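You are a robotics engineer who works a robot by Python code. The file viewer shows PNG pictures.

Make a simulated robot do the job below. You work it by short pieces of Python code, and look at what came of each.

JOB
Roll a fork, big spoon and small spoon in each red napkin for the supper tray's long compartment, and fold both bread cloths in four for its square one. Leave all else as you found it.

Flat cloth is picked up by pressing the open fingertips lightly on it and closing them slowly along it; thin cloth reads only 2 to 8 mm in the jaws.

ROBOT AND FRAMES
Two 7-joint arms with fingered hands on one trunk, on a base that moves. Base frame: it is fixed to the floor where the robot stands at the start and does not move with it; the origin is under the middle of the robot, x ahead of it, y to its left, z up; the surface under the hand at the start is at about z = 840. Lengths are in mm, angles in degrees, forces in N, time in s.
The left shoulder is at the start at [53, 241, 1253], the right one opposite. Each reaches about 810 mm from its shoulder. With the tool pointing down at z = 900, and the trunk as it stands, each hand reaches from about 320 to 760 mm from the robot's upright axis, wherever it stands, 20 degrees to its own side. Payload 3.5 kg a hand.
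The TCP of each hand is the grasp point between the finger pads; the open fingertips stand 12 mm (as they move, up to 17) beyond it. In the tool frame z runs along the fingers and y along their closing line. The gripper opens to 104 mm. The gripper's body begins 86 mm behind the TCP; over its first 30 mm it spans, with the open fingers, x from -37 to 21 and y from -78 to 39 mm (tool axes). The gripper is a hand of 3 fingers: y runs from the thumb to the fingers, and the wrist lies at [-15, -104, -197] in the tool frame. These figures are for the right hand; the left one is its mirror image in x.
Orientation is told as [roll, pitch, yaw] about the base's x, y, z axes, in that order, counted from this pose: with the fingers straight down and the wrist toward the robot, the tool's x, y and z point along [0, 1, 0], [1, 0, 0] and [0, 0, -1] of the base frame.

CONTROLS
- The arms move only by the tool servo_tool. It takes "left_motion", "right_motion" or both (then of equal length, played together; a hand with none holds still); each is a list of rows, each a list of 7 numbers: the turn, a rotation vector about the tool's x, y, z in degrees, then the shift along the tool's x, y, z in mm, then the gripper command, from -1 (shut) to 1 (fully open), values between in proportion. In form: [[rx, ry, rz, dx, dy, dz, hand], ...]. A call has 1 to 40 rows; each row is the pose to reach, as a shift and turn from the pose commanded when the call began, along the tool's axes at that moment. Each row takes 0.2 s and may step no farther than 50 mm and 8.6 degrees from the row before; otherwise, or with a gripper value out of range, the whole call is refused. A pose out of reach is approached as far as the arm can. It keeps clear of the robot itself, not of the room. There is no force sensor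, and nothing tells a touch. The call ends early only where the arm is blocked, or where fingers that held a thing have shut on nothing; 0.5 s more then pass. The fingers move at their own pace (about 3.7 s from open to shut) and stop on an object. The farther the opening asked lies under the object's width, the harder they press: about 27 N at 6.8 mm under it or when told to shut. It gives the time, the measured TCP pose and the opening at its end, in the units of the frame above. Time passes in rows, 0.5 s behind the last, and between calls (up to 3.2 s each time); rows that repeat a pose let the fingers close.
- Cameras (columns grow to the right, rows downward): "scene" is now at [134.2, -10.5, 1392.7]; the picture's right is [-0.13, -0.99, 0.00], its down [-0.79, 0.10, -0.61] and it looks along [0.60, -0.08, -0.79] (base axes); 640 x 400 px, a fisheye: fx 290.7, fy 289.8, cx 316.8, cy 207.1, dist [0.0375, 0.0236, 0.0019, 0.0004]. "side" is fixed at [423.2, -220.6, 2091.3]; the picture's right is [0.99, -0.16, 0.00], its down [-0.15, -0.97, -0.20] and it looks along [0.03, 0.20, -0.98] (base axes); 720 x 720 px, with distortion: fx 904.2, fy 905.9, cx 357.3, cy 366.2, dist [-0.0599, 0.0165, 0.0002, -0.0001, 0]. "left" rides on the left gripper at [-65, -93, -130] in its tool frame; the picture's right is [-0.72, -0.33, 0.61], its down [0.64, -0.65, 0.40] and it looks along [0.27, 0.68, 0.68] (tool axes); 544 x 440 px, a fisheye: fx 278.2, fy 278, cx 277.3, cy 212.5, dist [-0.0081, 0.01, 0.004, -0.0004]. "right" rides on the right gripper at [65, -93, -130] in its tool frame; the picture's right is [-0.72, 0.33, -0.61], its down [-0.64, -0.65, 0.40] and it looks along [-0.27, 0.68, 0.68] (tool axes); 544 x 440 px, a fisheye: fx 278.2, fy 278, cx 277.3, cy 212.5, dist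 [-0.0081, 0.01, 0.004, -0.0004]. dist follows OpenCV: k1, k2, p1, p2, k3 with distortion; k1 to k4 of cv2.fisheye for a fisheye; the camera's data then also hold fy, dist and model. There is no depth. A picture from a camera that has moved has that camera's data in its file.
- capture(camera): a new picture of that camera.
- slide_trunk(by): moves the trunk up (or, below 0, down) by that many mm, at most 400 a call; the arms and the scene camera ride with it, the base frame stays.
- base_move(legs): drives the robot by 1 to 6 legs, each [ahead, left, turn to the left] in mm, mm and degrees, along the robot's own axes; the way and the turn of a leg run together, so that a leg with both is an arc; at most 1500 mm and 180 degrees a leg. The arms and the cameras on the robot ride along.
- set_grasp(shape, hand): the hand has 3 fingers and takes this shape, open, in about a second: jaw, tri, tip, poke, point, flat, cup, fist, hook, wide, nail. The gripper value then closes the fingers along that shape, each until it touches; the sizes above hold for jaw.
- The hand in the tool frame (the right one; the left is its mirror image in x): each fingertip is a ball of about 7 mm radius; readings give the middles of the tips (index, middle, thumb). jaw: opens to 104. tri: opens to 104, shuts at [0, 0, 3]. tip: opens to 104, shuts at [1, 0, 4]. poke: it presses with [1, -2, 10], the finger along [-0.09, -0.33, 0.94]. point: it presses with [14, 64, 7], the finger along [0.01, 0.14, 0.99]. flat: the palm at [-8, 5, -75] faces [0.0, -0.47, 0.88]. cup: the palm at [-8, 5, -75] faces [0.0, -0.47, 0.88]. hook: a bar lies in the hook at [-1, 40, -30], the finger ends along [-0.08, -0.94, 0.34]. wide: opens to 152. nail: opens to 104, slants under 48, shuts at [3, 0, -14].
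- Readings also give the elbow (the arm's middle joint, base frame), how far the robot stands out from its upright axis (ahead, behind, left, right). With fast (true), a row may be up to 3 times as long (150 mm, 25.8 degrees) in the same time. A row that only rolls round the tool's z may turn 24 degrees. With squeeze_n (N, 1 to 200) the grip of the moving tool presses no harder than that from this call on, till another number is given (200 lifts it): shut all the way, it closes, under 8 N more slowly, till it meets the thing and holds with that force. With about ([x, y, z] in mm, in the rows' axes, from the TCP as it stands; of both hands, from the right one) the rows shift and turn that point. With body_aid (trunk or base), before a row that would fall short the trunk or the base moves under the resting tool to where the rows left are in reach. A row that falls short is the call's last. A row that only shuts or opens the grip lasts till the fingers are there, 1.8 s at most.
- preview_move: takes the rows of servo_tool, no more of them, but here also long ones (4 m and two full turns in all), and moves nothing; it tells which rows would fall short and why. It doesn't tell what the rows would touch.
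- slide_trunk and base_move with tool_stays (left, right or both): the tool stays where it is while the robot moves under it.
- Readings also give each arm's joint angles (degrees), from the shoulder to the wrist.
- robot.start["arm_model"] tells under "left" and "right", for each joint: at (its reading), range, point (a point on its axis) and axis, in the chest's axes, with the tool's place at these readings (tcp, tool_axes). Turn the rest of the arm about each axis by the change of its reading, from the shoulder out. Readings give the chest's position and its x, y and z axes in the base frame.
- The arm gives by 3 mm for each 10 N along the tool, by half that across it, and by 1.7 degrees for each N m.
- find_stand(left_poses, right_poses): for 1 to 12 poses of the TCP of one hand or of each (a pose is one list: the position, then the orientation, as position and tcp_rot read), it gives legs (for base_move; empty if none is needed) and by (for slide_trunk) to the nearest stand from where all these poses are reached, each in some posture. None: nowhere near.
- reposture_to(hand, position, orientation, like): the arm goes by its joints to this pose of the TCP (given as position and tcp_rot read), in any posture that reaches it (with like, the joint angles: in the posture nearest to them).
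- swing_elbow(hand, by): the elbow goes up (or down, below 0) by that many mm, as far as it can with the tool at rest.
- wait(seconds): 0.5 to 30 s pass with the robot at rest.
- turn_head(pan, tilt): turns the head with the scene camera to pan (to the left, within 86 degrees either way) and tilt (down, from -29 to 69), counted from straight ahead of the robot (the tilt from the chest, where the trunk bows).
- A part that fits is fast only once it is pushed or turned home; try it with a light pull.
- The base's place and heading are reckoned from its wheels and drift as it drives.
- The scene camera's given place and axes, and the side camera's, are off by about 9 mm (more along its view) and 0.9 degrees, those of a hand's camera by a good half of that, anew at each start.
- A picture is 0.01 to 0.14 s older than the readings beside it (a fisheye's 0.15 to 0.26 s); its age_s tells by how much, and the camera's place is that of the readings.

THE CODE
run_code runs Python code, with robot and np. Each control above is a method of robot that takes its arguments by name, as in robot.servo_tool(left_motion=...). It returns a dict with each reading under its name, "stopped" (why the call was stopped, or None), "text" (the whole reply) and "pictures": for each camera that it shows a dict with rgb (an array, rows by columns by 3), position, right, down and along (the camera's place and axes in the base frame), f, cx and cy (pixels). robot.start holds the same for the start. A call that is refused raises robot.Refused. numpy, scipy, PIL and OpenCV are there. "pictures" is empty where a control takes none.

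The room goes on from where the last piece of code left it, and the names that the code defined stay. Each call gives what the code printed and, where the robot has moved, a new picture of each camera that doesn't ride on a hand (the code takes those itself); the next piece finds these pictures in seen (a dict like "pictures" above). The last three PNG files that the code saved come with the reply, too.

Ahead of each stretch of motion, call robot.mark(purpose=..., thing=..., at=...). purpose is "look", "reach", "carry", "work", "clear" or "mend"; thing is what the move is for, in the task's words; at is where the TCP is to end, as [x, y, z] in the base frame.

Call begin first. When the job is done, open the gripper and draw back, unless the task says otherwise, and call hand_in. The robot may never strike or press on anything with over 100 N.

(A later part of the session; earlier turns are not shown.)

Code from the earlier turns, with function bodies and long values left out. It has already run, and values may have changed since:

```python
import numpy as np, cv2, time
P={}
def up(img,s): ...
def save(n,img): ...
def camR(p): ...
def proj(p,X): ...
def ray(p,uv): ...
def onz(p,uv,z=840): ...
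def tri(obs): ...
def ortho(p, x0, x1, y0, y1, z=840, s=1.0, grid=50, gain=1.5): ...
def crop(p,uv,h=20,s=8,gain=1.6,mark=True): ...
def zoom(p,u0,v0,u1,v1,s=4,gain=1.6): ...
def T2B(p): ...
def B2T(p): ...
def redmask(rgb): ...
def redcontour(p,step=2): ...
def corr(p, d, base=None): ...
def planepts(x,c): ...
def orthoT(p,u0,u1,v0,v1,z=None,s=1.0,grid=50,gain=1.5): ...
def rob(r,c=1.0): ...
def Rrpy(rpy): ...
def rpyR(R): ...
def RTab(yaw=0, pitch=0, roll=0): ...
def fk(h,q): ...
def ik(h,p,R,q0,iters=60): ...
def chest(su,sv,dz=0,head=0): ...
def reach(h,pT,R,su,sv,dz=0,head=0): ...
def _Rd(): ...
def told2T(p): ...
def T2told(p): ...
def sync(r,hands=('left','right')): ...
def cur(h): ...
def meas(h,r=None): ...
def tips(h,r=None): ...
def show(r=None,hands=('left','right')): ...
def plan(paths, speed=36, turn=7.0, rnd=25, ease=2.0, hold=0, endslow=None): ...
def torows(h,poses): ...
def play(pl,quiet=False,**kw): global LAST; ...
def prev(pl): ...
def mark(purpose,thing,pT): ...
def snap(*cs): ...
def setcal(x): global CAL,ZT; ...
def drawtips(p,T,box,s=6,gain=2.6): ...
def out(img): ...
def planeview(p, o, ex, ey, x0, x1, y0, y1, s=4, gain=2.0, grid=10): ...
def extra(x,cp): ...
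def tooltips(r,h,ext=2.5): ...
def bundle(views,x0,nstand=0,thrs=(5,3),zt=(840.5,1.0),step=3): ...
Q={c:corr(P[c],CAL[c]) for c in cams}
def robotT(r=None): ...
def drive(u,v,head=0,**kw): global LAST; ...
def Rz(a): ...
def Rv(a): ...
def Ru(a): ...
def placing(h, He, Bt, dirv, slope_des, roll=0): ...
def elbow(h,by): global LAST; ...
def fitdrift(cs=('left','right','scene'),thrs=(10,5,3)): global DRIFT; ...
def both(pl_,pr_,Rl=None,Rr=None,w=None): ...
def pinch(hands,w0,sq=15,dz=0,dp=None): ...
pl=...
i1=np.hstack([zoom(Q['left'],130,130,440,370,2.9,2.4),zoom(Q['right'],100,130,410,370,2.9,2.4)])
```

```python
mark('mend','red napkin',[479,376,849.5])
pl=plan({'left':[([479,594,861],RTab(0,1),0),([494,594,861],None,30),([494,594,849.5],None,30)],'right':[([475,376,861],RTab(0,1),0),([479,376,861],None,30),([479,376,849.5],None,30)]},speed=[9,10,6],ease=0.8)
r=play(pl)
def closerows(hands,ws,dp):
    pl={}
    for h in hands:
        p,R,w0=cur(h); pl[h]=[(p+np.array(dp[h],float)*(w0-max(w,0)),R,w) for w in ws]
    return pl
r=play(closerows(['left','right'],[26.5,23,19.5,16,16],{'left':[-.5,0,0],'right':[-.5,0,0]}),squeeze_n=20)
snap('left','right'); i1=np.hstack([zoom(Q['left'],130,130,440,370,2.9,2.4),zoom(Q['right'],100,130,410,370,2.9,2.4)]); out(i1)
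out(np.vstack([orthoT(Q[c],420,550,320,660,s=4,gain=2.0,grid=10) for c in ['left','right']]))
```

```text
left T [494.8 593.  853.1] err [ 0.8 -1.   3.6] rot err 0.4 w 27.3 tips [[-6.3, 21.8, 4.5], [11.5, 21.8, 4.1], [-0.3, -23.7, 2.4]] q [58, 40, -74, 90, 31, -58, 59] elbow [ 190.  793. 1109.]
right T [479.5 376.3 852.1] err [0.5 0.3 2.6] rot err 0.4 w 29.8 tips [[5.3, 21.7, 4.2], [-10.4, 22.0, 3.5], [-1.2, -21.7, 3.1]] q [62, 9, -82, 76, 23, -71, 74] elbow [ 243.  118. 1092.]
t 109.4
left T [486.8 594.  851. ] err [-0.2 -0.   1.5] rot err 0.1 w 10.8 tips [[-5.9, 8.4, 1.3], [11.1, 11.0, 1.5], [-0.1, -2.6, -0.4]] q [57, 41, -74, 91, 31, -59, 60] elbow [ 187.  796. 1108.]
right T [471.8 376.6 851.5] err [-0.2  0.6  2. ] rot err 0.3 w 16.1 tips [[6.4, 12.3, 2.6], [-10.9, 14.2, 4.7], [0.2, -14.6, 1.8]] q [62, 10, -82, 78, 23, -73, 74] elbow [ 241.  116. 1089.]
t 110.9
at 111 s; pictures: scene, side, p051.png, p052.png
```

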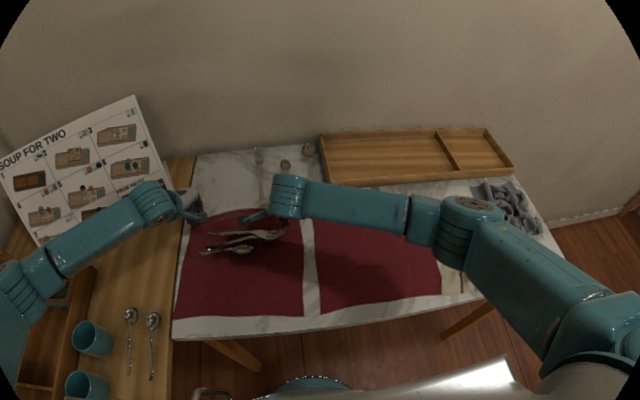

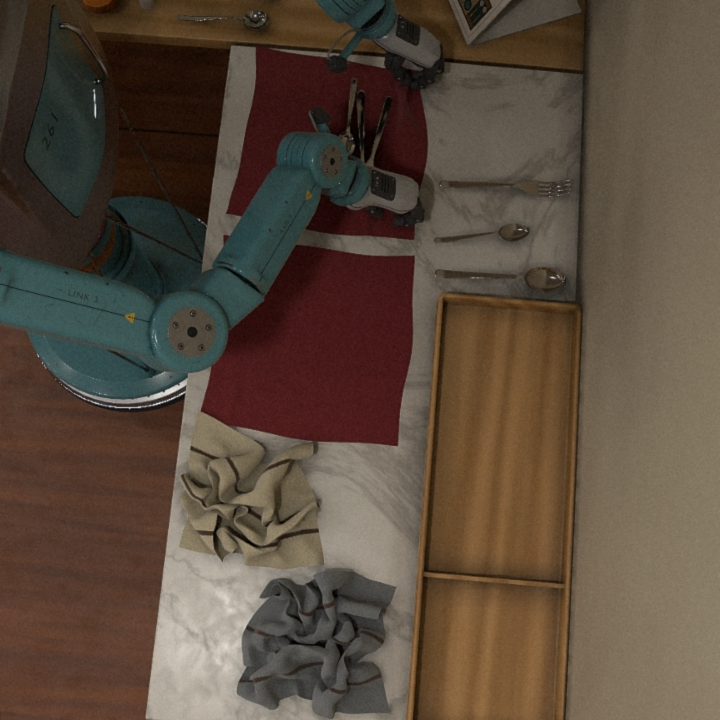

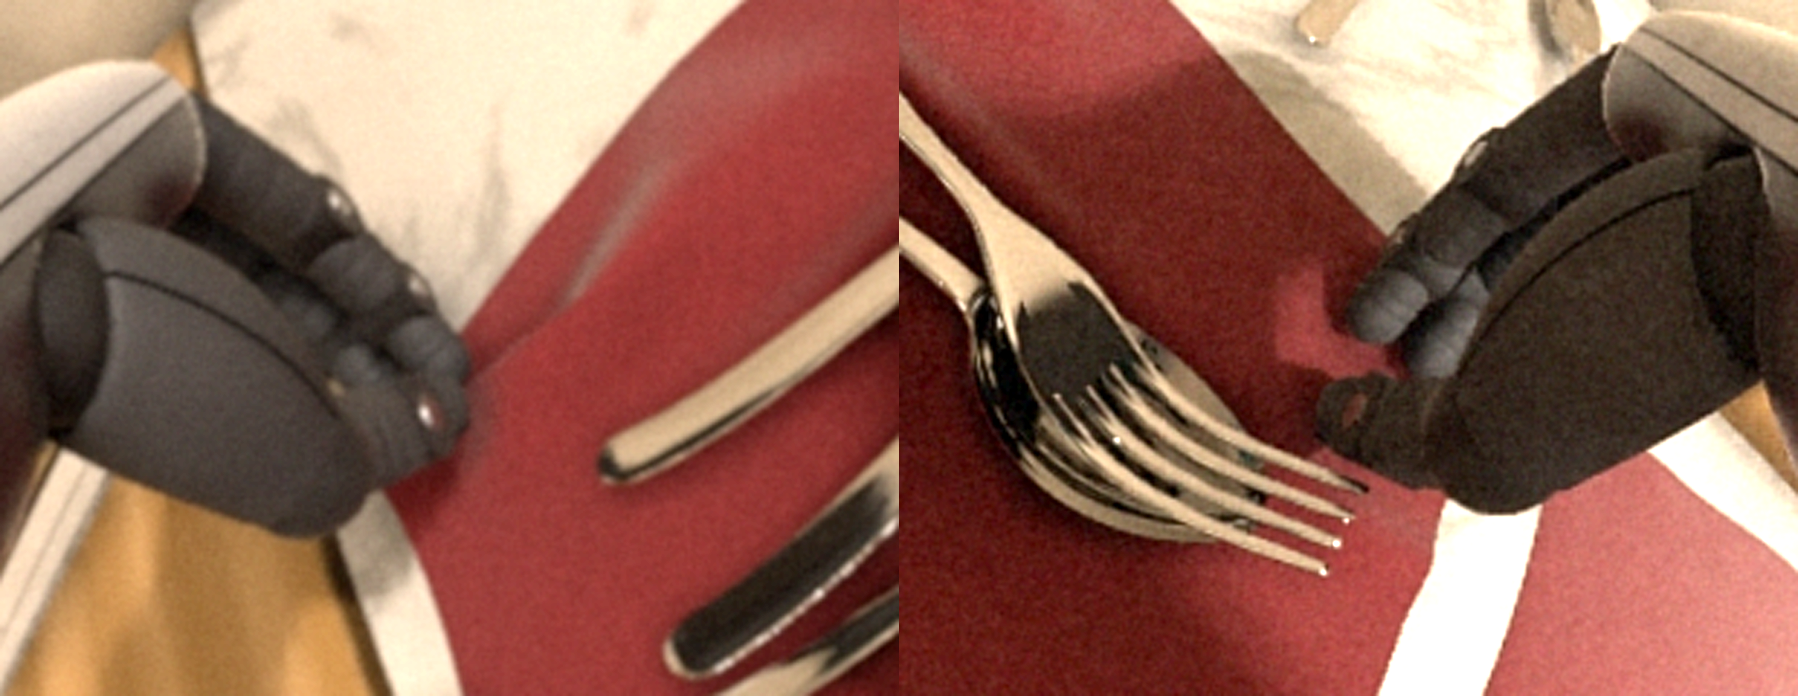

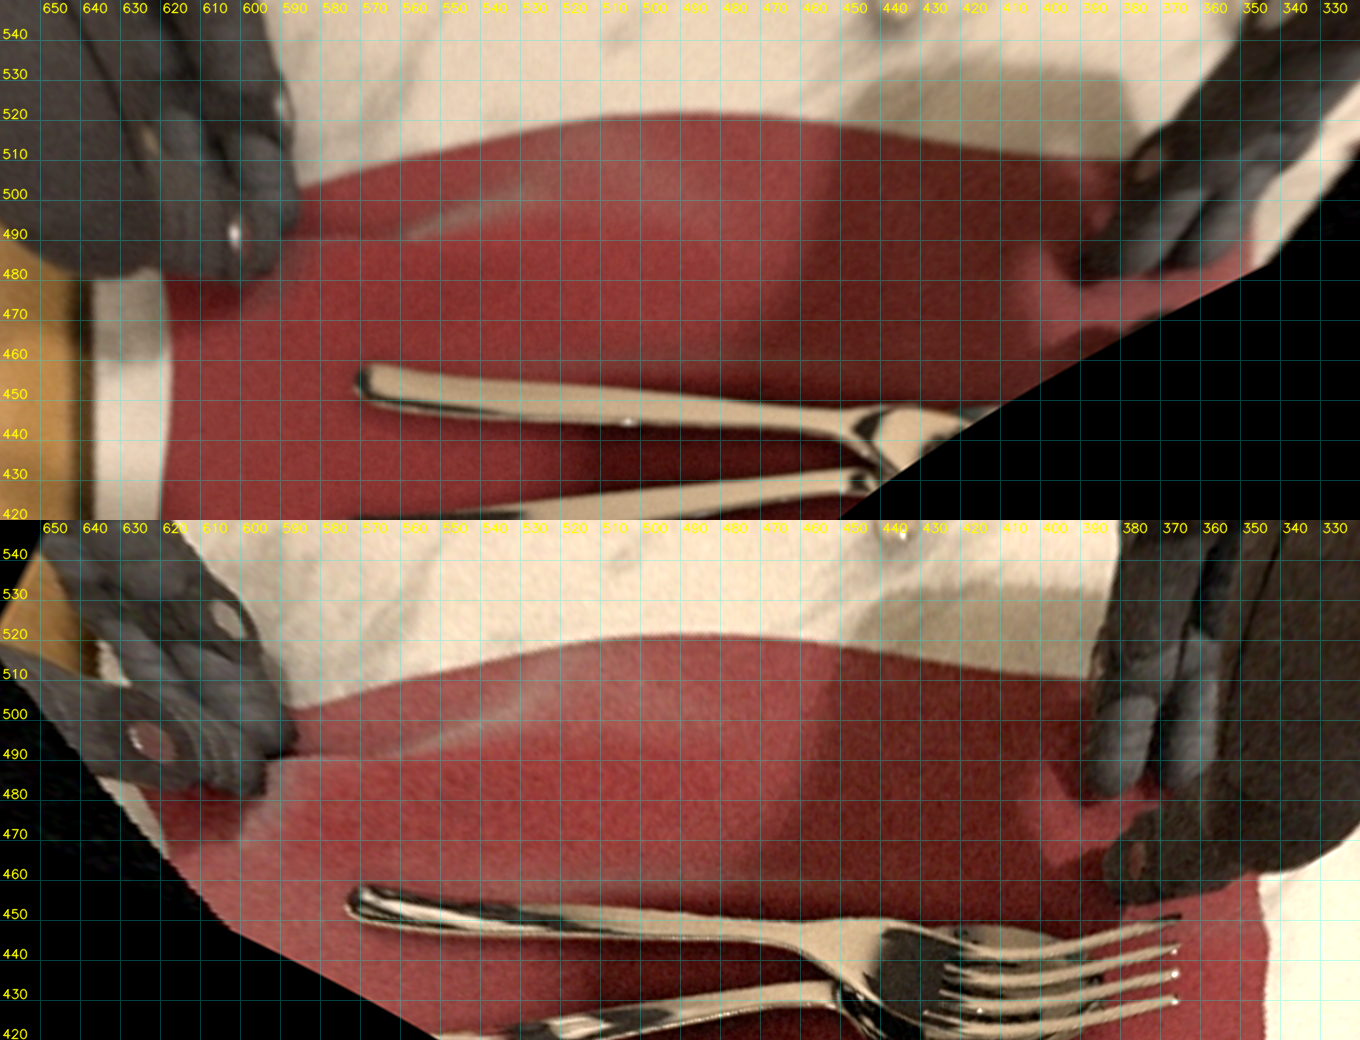

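```python
mark('mend','red napkin',[487,594,850.5])
r=play({'left':[(cur('left')[0]+[0,0,1],cur('left')[1],0)]*3},squeeze_n=20)
mark('mend','red napkin',[466,366,851])
pl=plan({'right':[([476,372,860],None,16),([476,366,866],RTab(0,2),30),([467,366,864],RTab(0,3),58),([467,366,851],None,58)]},speed=[8,8,8,6],ease=0.8)
r=play(pl); print(tips('right').round(1))
pl=closerows(['right'],[54.5,54.5,51,51,47.5,44,40.5,37,33.5,33.5],{'right':[-.5,0,-0.03]})
r=play(pl,squeeze_n=20); print(tips('right').round(1))
snap('left','right','side'); i1=np.hstack([zoom(Q['left'],130,130,440,370,2.9,2.4),zoom(Q['right'],100,130,410,370,2.9,2.4)]); out(i1)
out(np.vstack([orthoT(Q[c],410,550,320,660,s=4,gain=2.0,grid=10) for c in ['left','right']]))
```

```text
left T [487.  593.4 851.7] err [ 0.  -0.6  1.2] rot err 0.1 w 2.5 tips [[-5.1, 6.4, 3.3], [11.2, 4.9, 1.5], [0.6, -0.4, -0.5]] q [58, 41, -74, 91, 31, -59, 60] elbow [ 187.  796. 1108.]
t 112.6
right T [466.7 366.2 853.6] err [-0.3  0.2  2.6] rot err 0.5 w 56.4 tips [[6.3, 35.3, 3.9], [-10.4, 34.6, 4.2], [-0.3, -37.5, 3.1]] q [63, 12, -82, 80, 25, -74, 74] elbow [ 243.  105. 1092.]
t 115.5
[[501.8 372.4 848.2]
 [501.  355.7 847.9]
 [429.1 365.9 852.1]]
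right T [454.8 366.  851.6] err [ 0.1 -0.   1.3] rot err 0.2 w 20.5 tips [[5.9, 13.9, 3.4], [-11.2, 17.7, 3.0], [0.2, -13.5, 1.9]] q [62, 12, -82, 83, 24, -75, 75] elbow [ 240.  101. 1089.]
t 118.0
[[468.6 371.9 847.5]
 [472.3 354.8 847.7]
 [441.3 366.2 850.4]]
at 118 s; pictures: scene, side, p053.png, p054.png
```

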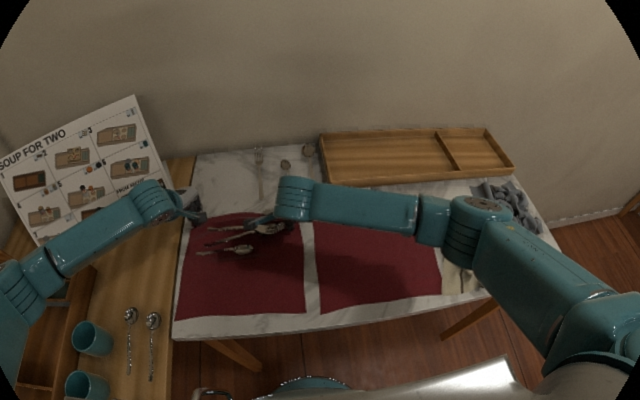

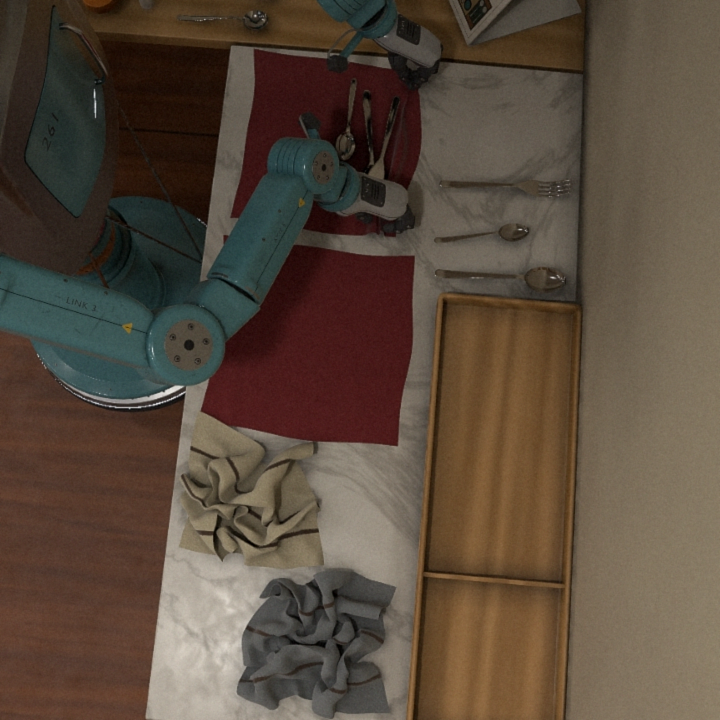

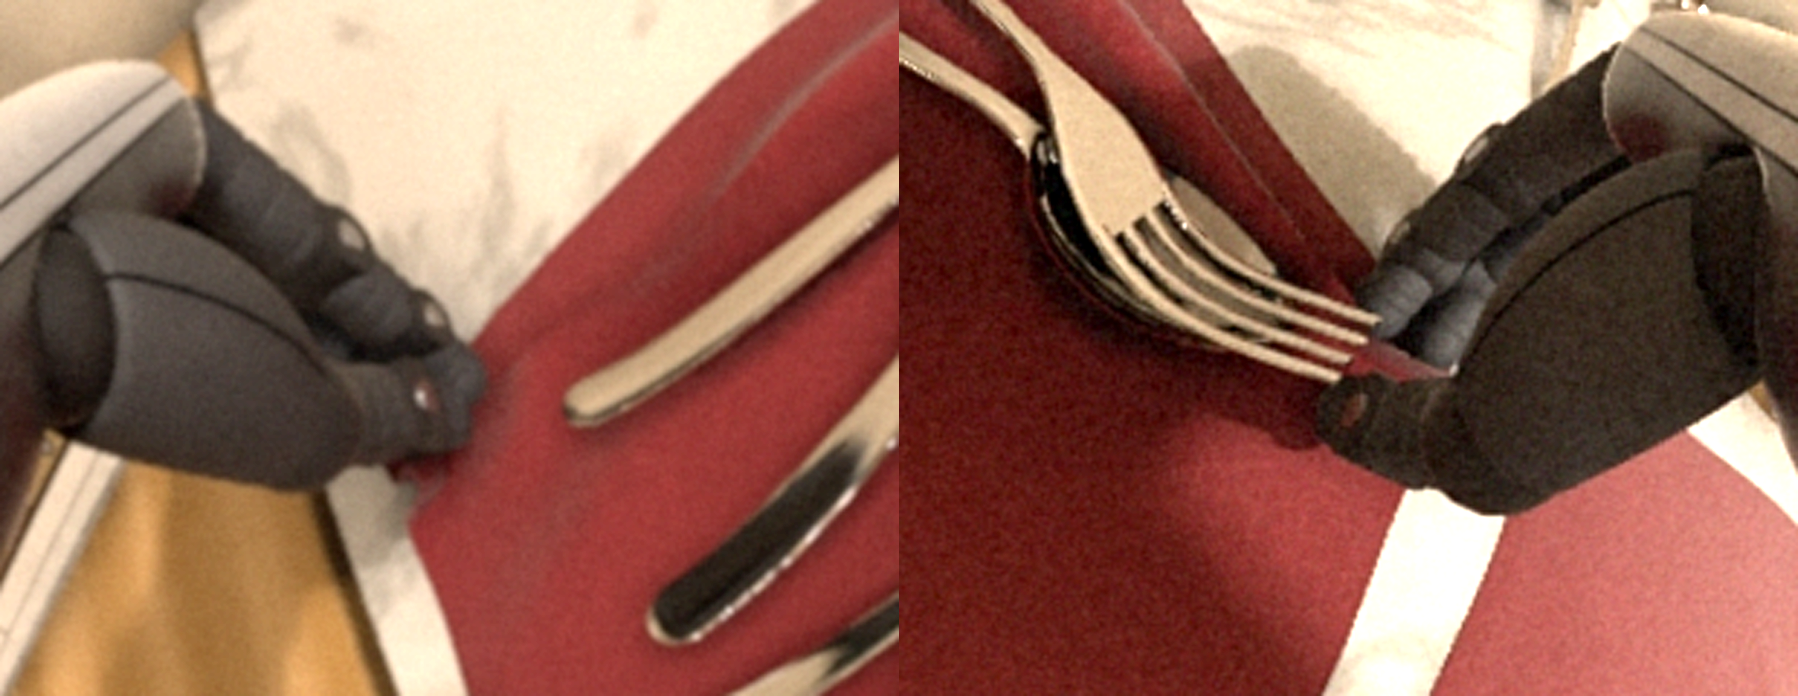

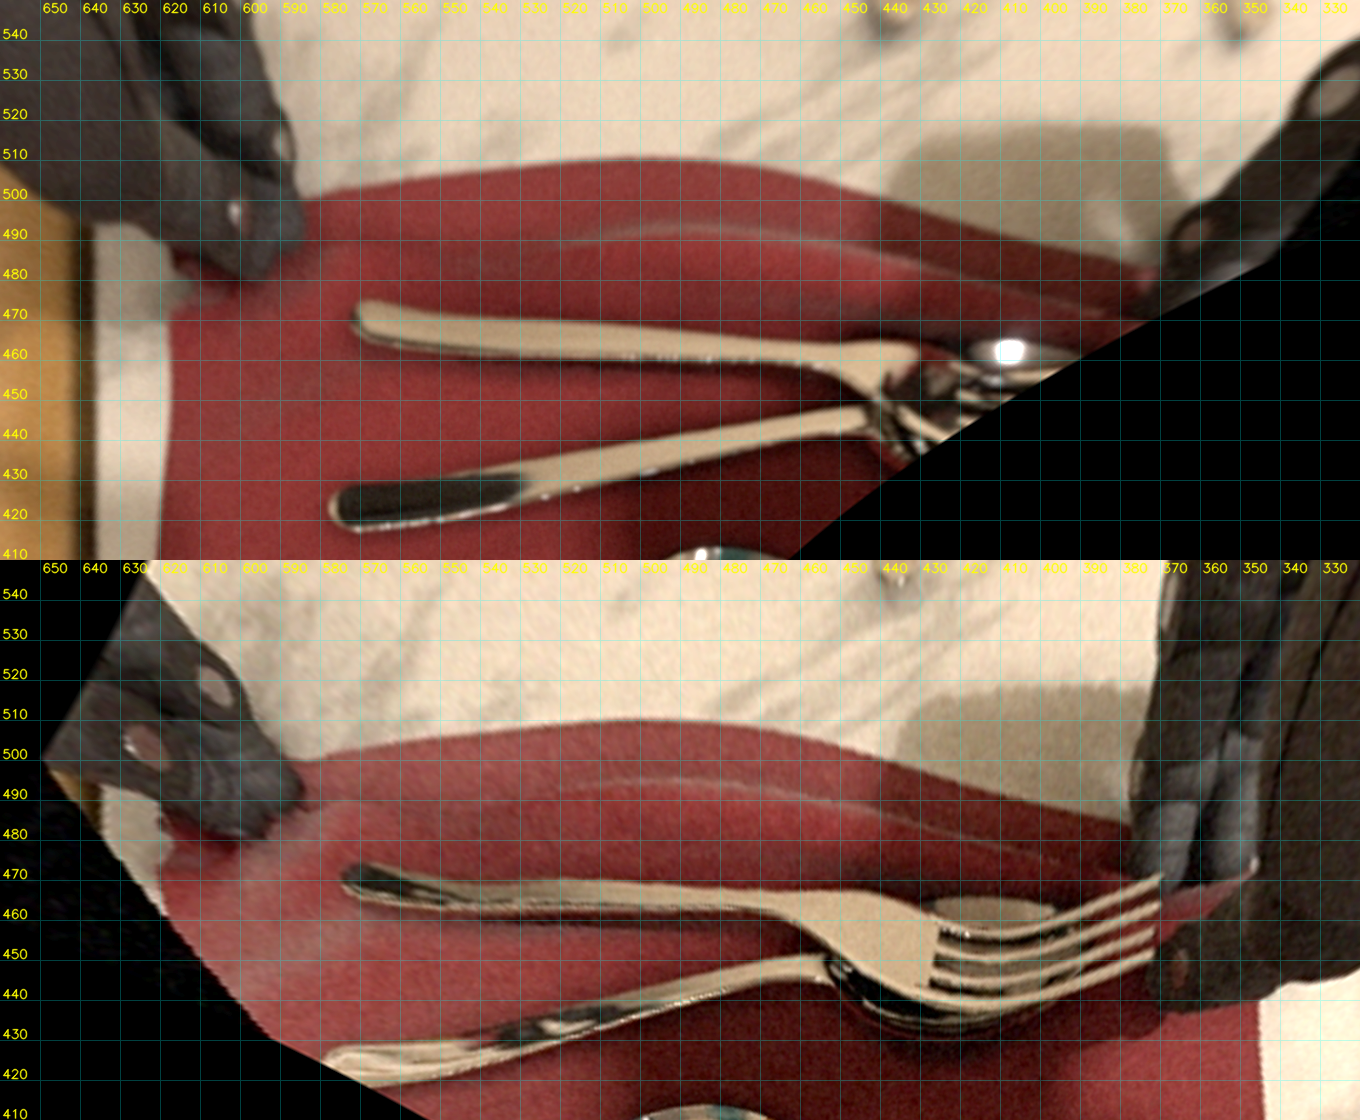

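```python
mark('work','red napkin',[458,364,851])
p,R,w=cur('right')
r=play({'right':[(p+np.array([1,-.5,0])*k,R,w_) for k,w_ in [(1,26),(2,18),(3,0),(4,0),(4,0),(4,0),(4,0)]]},squeeze_n=20)
mark('work','red napkin',[466,366,872])
r=play(plan({'left':[([484,594,872],RTab(0,0),0)],'right':[([466,366,872],RTab(0,0),0)]},speed=6,ease=1))
snap('left','right','side'); i1=np.hstack([zoom(Q['left'],130,130,440,370,2.9,2.4),zoom(Q['right'],100,130,410,370,2.9,2.4)]); out(i1)
out(np.hstack([up(P['left']['rgb'],1.65),up(P['right']['rgb'],1.65)]))
```

```text
right T [458.4 364.4 852.3] err [-0.3  0.4  2. ] rot err 0.3 w 0.0 tips [[5.5, 3.7, 3.0], [-10.8, 3.1, 5.0], [0.7, -6.8, 3.8]] q [62, 12, -82, 82, 25, -75, 74] elbow [ 240.  100. 1090.]
t 120.0
left T [484.3 593.9 871.6] err [ 0.3 -0.1 -0.4] rot err 0.1 w 0.0 tips [[-7.0, 4.3, 3.7], [11.0, 3.1, 3.6], [0.8, -3.1, 3.0]] q [58, 43, -73, 96, 31, -62, 60] elbow [ 185.  804. 1114.]
right T [465.6 366.2 872.4] err [-0.4  0.2  0.4] rot err 0.3 w 0.0 tips [[6.3, 3.0, 4.0], [-9.9, 3.7, 4.1], [-2.2, -6.2, 3.8]] q [63, 13, -81, 85, 23, -77, 75] elbow [ 244.   99. 1095.]
t 121.5
at 122 s; pictures: scene, side, p055.png, p056.png
```

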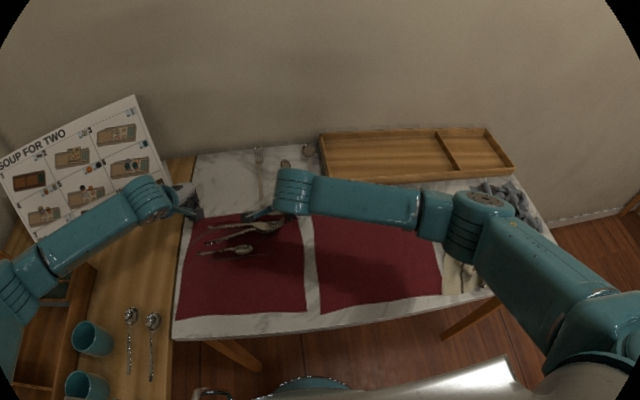

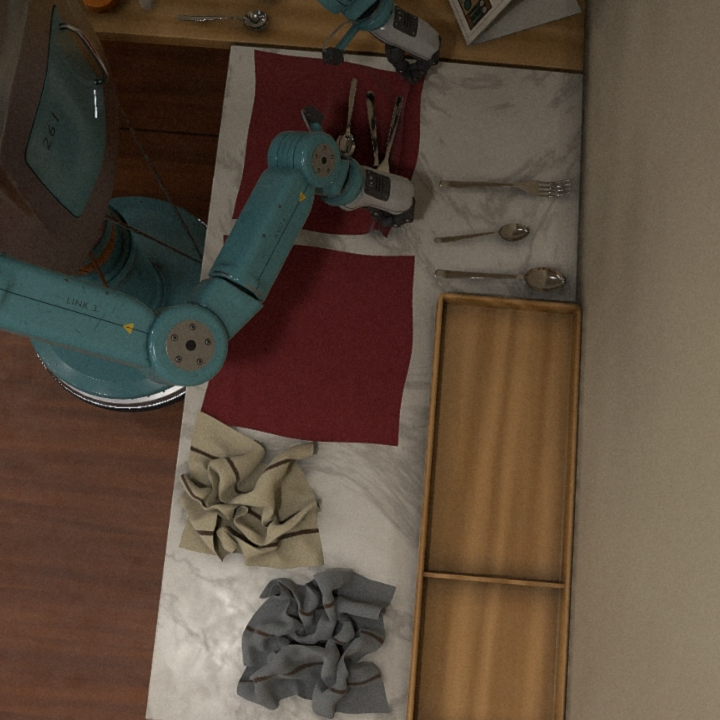

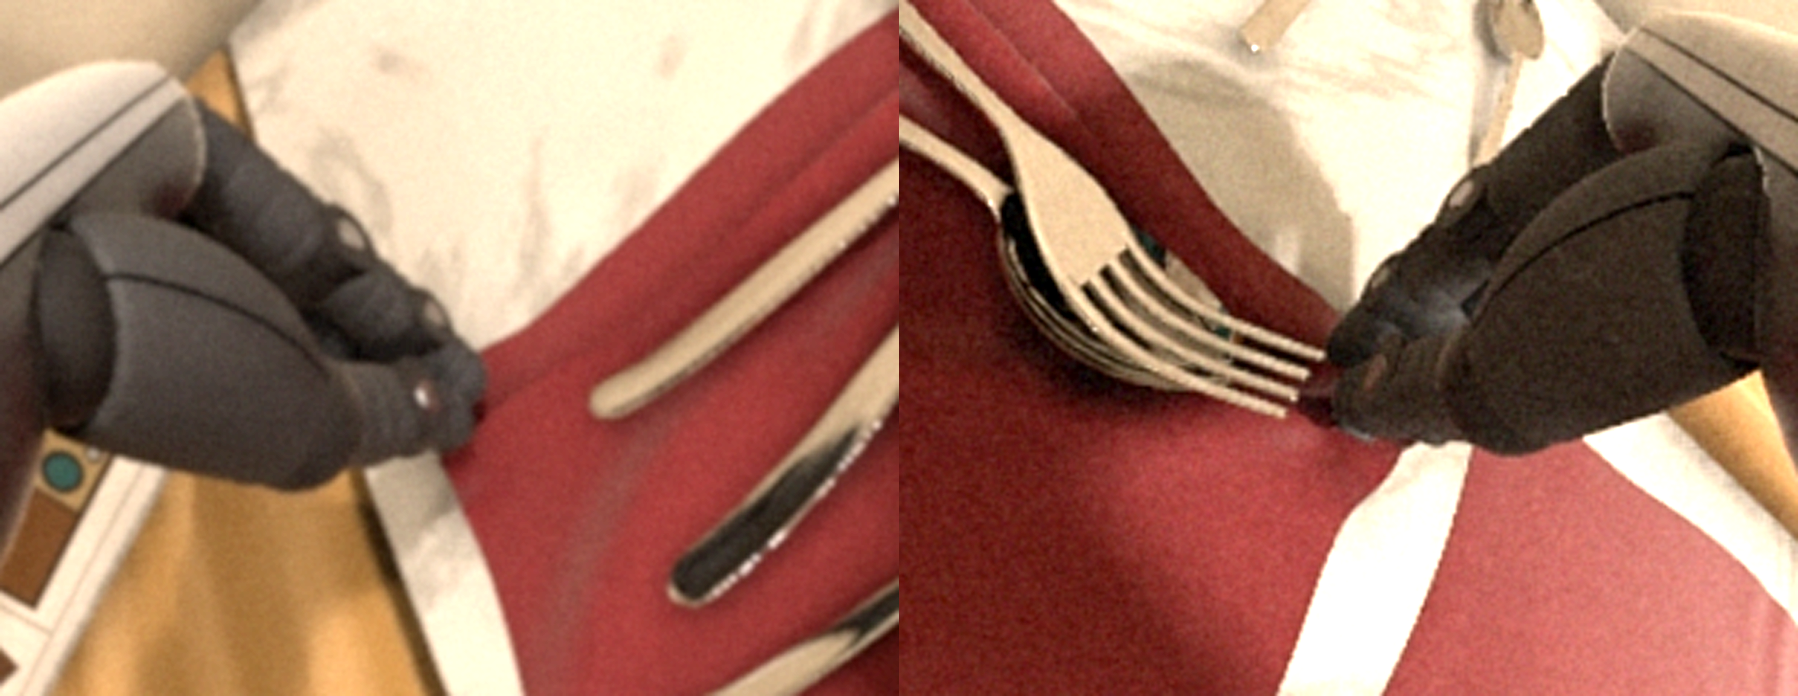

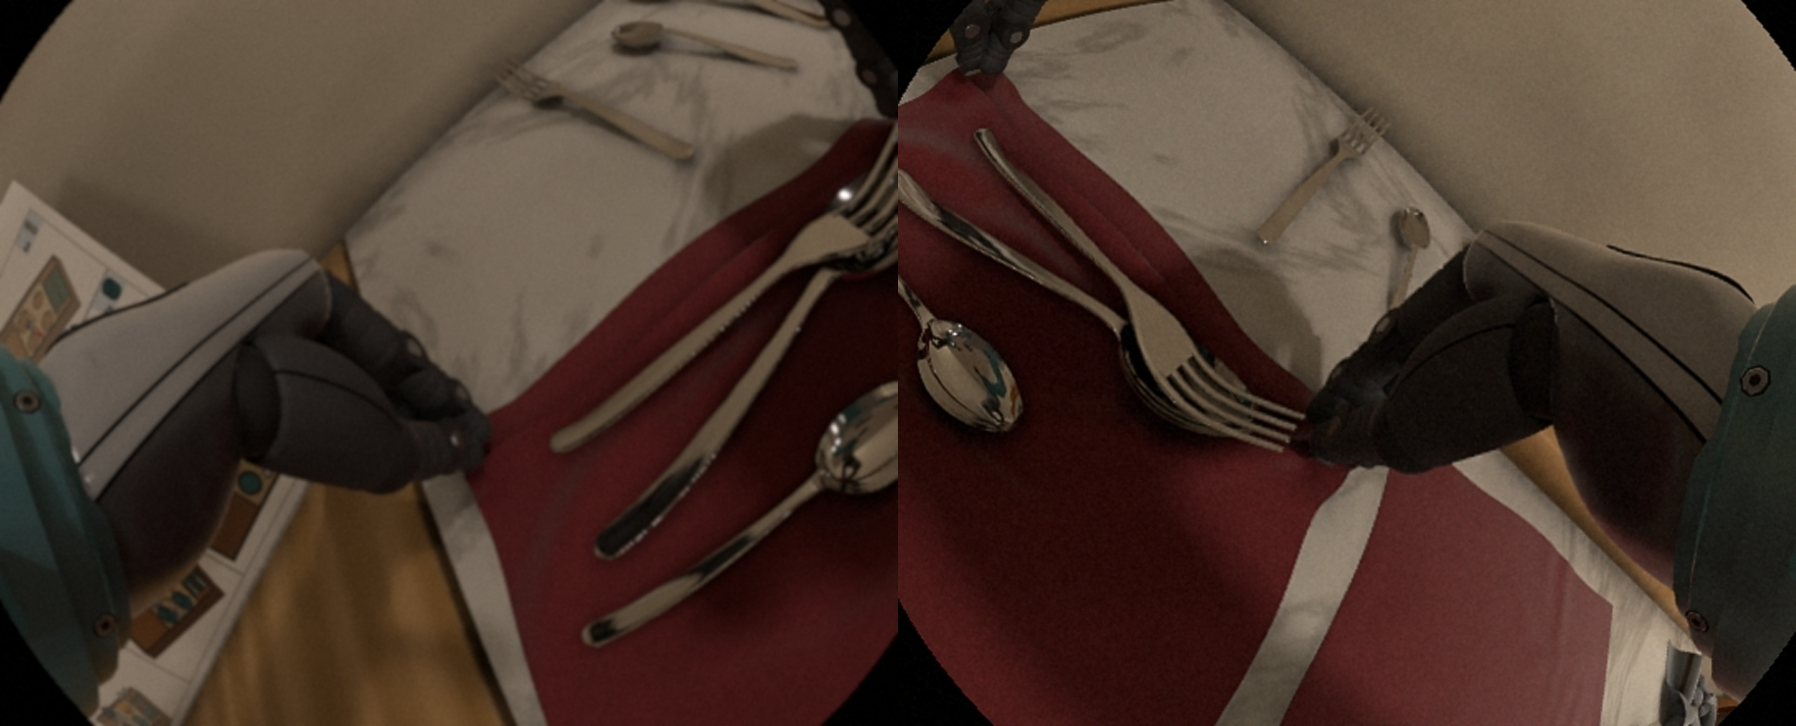

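```python
mark('work','red napkin',[440,367,908])
r=play(plan({'left':[([470,594,897],RTab(0,-5),0),([444,594,915],RTab(0,-12),0)],'right':[([460,366,892],RTab(0,-5),0),([440,367,908],RTab(0,-12),0)]},speed=7,ease=1.5))
snap('left','right','side'); out(np.hstack([zoom(Q['left'],0,0,544,440,1.65,2),zoom(Q['right'],0,0,544,440,1.65,2)]))
```

```text
left T [443.7 594.4 914.6] err [-0.3  0.4 -0.4] rot err 0.1 w 0.0 tips [[-6.8, 3.2, 5.0], [10.1, 2.2, 3.1], [0.7, -3.3, 2.1]] q [52, 52, -71, 116, 14, -66, 72] elbow [ 145.  839. 1117.]
right T [440.  367.2 907.9] err [ 0.   0.2 -0.1] rot err 0.2 w 0.0 tips [[6.0, 2.4, 3.0], [-9.8, 5.7, 4.2], [-3.0, -5.2, 4.5]] q [62, 17, -85, 101, 9, -85, 85] elbow [ 237.   79. 1092.]
t 124.5
at 125 s; pictures: scene, side, p057.png
```

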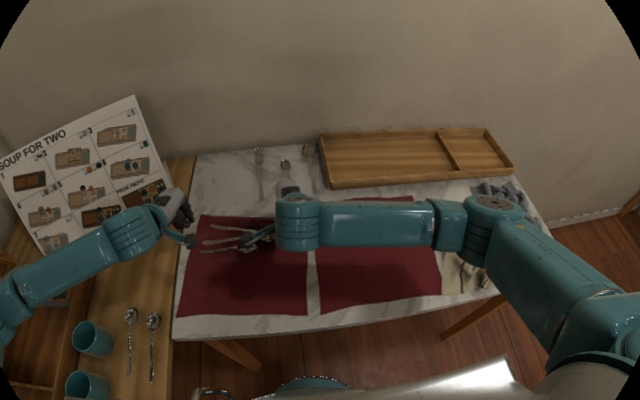

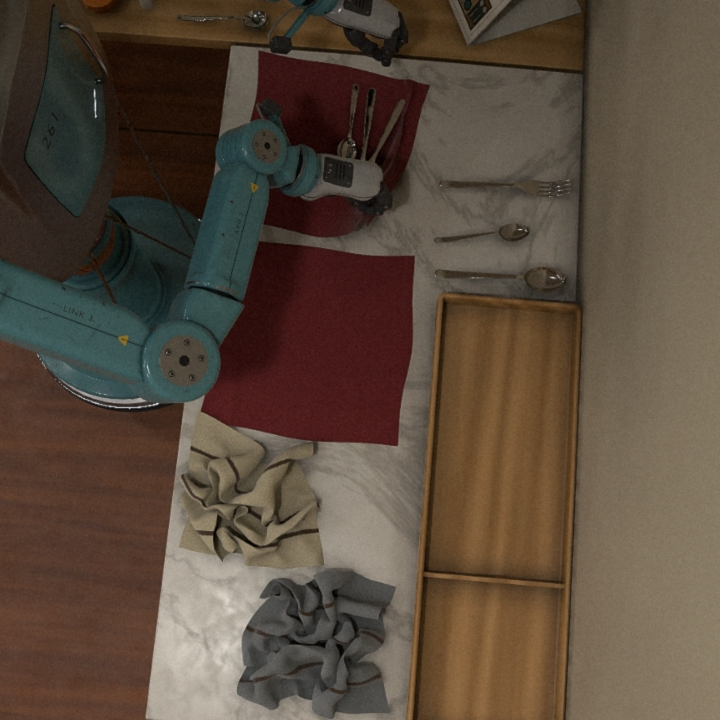

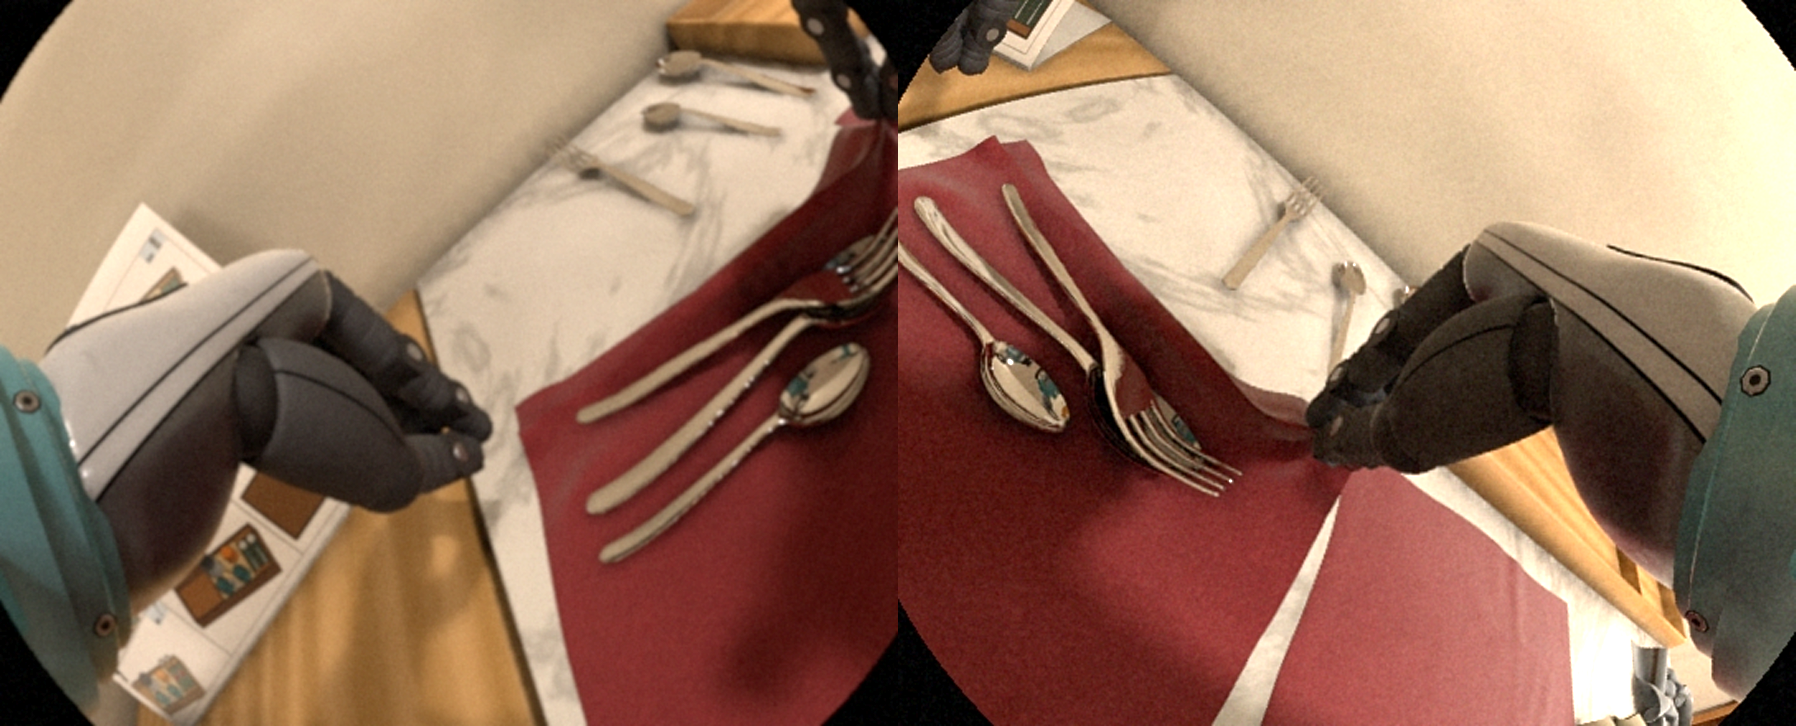

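```python
snap('left','right','side','scene')
out(np.hstack([orthoT(Q[c],200,550,290,660,s=2.5,gain=2.0,grid=20) for c in ['side','scene']]))
out(np.vstack([orthoT(Q[c],400,550,320,660,s=4,gain=2.0,grid=10) for c in ['left','right','side']]))
```

```text
at 125 s; pictures: p058.png, p059.png
```

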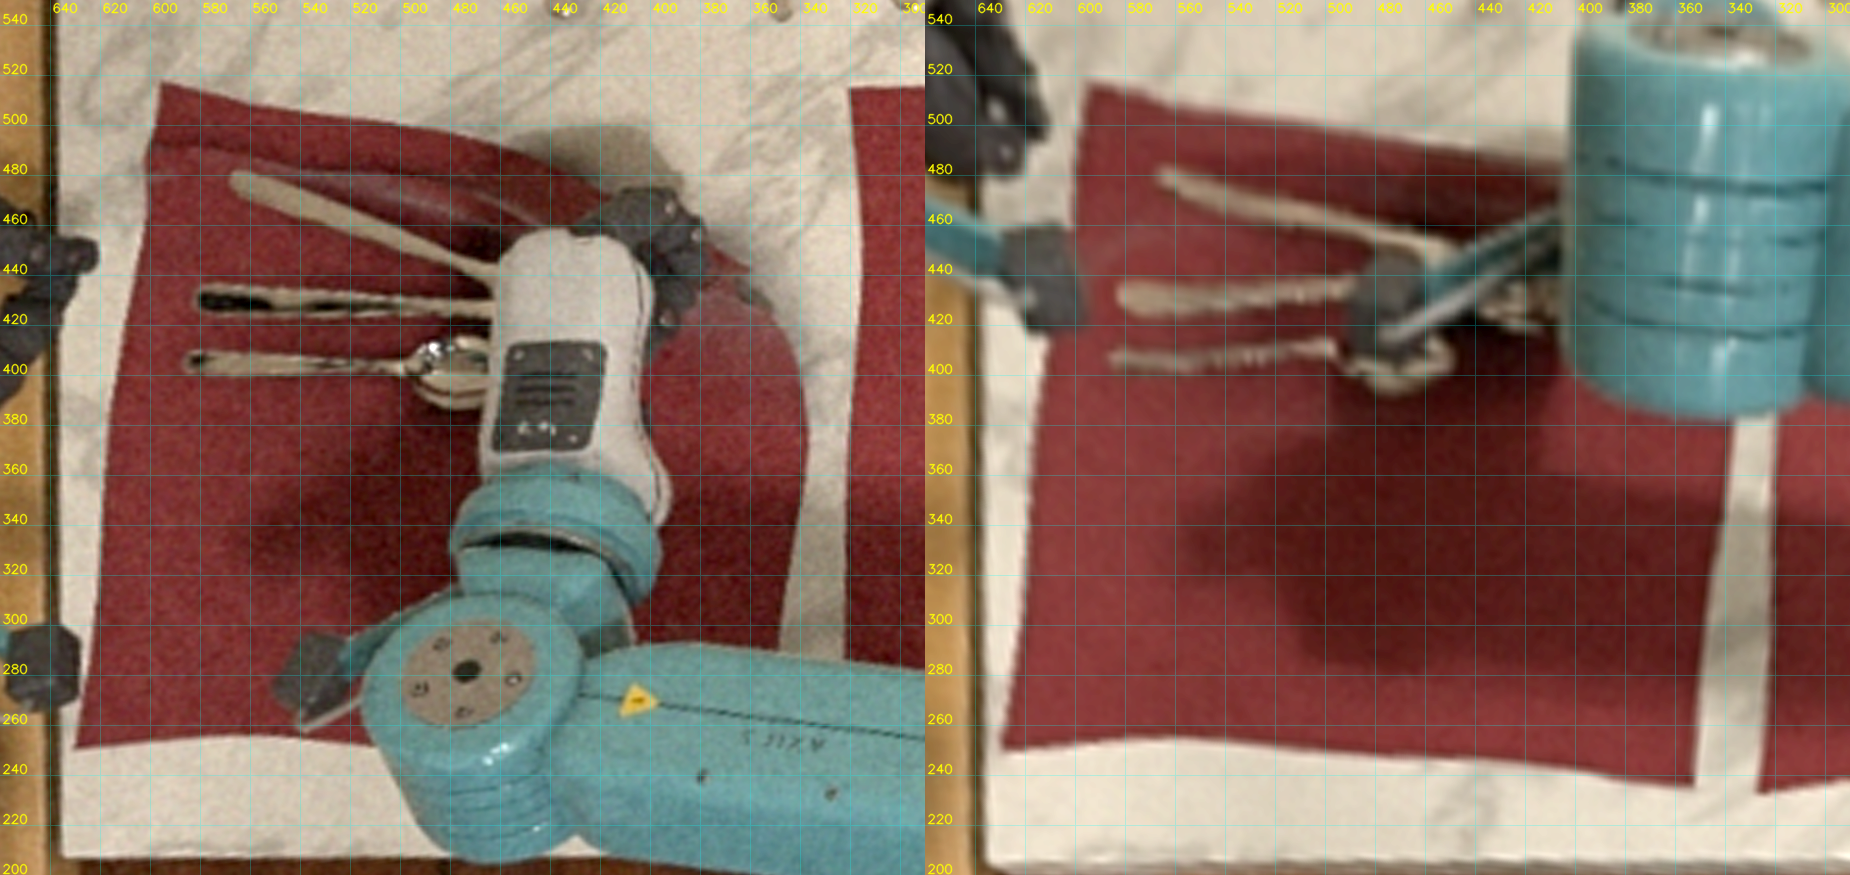

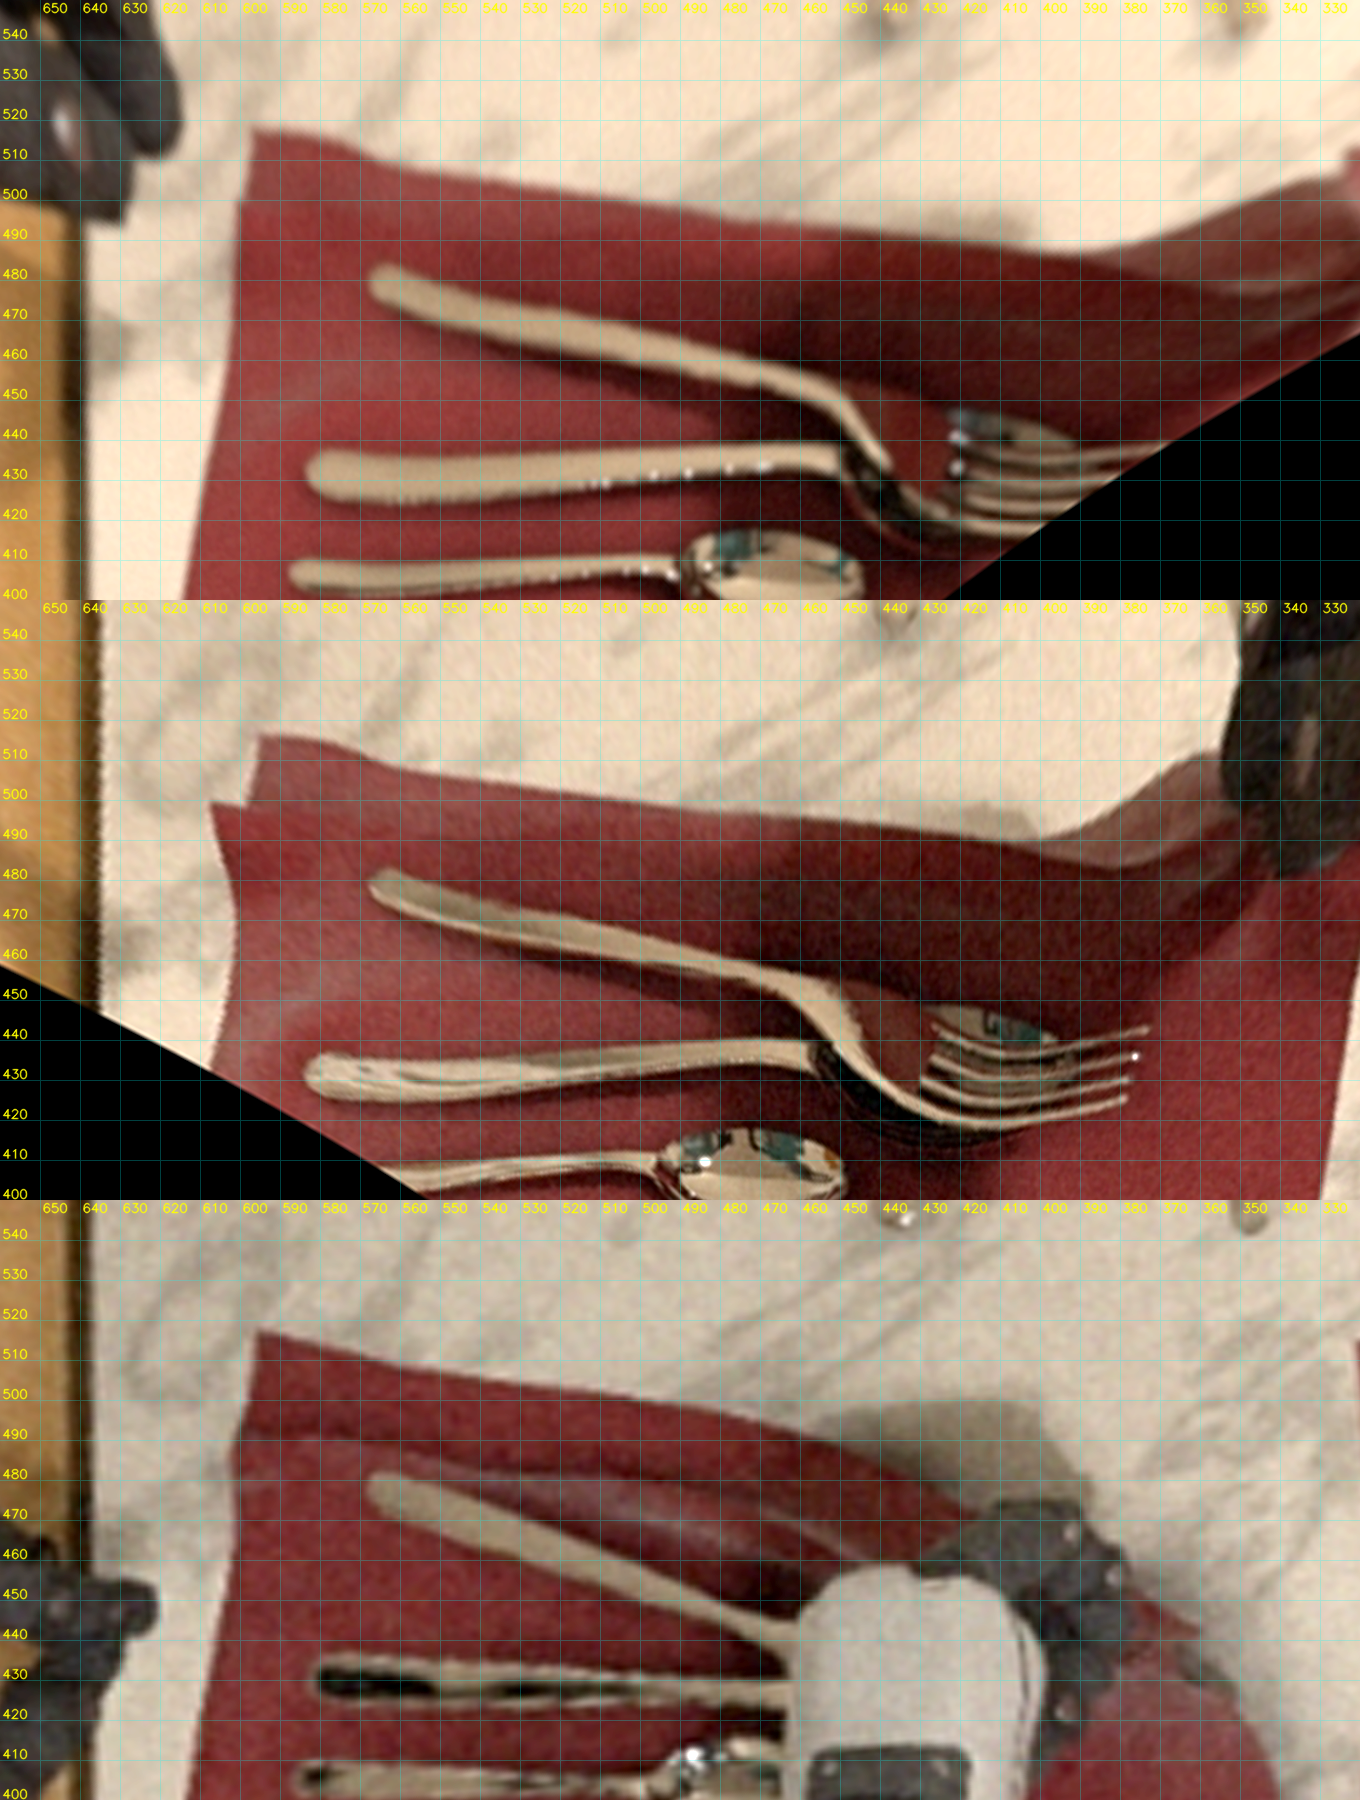

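```python
mark('mend','red napkin',[482,587,850.5])
pl=plan({'left':[([480,587,872],RTab(0,3.5),42),([482,587,850.8],None,42)]},speed=[14,7],ease=1.2)
r=play(pl); print(tips('left').round(1))
r=play(closerows(['left'],[38.5,38.5,35,31.5,28,24.5,21,21],{'left':[-.5,0,-0.02]}),squeeze_n=27); print(tips('left').round(1))
snap('left','right'); i1=np.hstack([zoom(Q['left'],170,150,420,350,3.6,2.4),zoom(Q['right'],0,20,180,164,5,2.4)])
p,R,w=cur('left')
r=play({'left':[(p+np.array([1,0,0])*k,R,w_) for k,w_ in [(1,14),(2,0),(3,0),(3,0),(3,0),(3,0)]]}); print(tips('left').round(1))
snap('left','right'); out(np.vstack([i1,np.hstack([zoom(Q['left'],170,150,420,350,3.6,2.4),zoom(Q['right'],0,20,180,164,5,2.4)])]))
```

```text
left T [483.6 586.4 853.9] err [ 1.6 -0.6  3.1] rot err 0.4 w 39.7 tips [[-6.3, 26.0, 4.0], [11.3, 27.3, 4.0], [0.6, -27.9, 2.6]] q [58, 40, -74, 91, 33, -61, 58] elbow [ 191.  791. 1109.]
t 127.4
[[509.3 580.1 848.5]
 [510.6 597.7 848.4]
 [455.6 587.  852.8]]
left T [472.3 586.3 851.4] err [ 0.8 -0.7  1. ] rot err 0.2 w 21.7 tips [[-6.5, 11.7, 1.7], [11.7, 16.1, 1.7], [-1.4, -9.8, 1.3]] q [57, 41, -74, 93, 32, -62, 60] elbow [ 186.  796. 1107.]
t 129.5
[[483.9 579.8 849. ]
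 [488.3 598.  848.8]
 [462.5 584.9 850.7]]
left T [475.3 586.9 852.1] err [ 0.8 -0.1  1.7] rot err 0.2 w 4.7 tips [[-6.7, 7.8, 3.0], [10.8, 3.7, 0.9], [-1.3, -4.2, 1.3]] q [57, 41, -74, 93, 33, -62, 59] elbow [ 187.  795. 1108.]
t 131.4
[[482.9 580.2 848.7]
 [478.9 597.7 851. ]
 [471.  585.6 851. ]]
at 132 s; pictures: scene, side, p060.png
```

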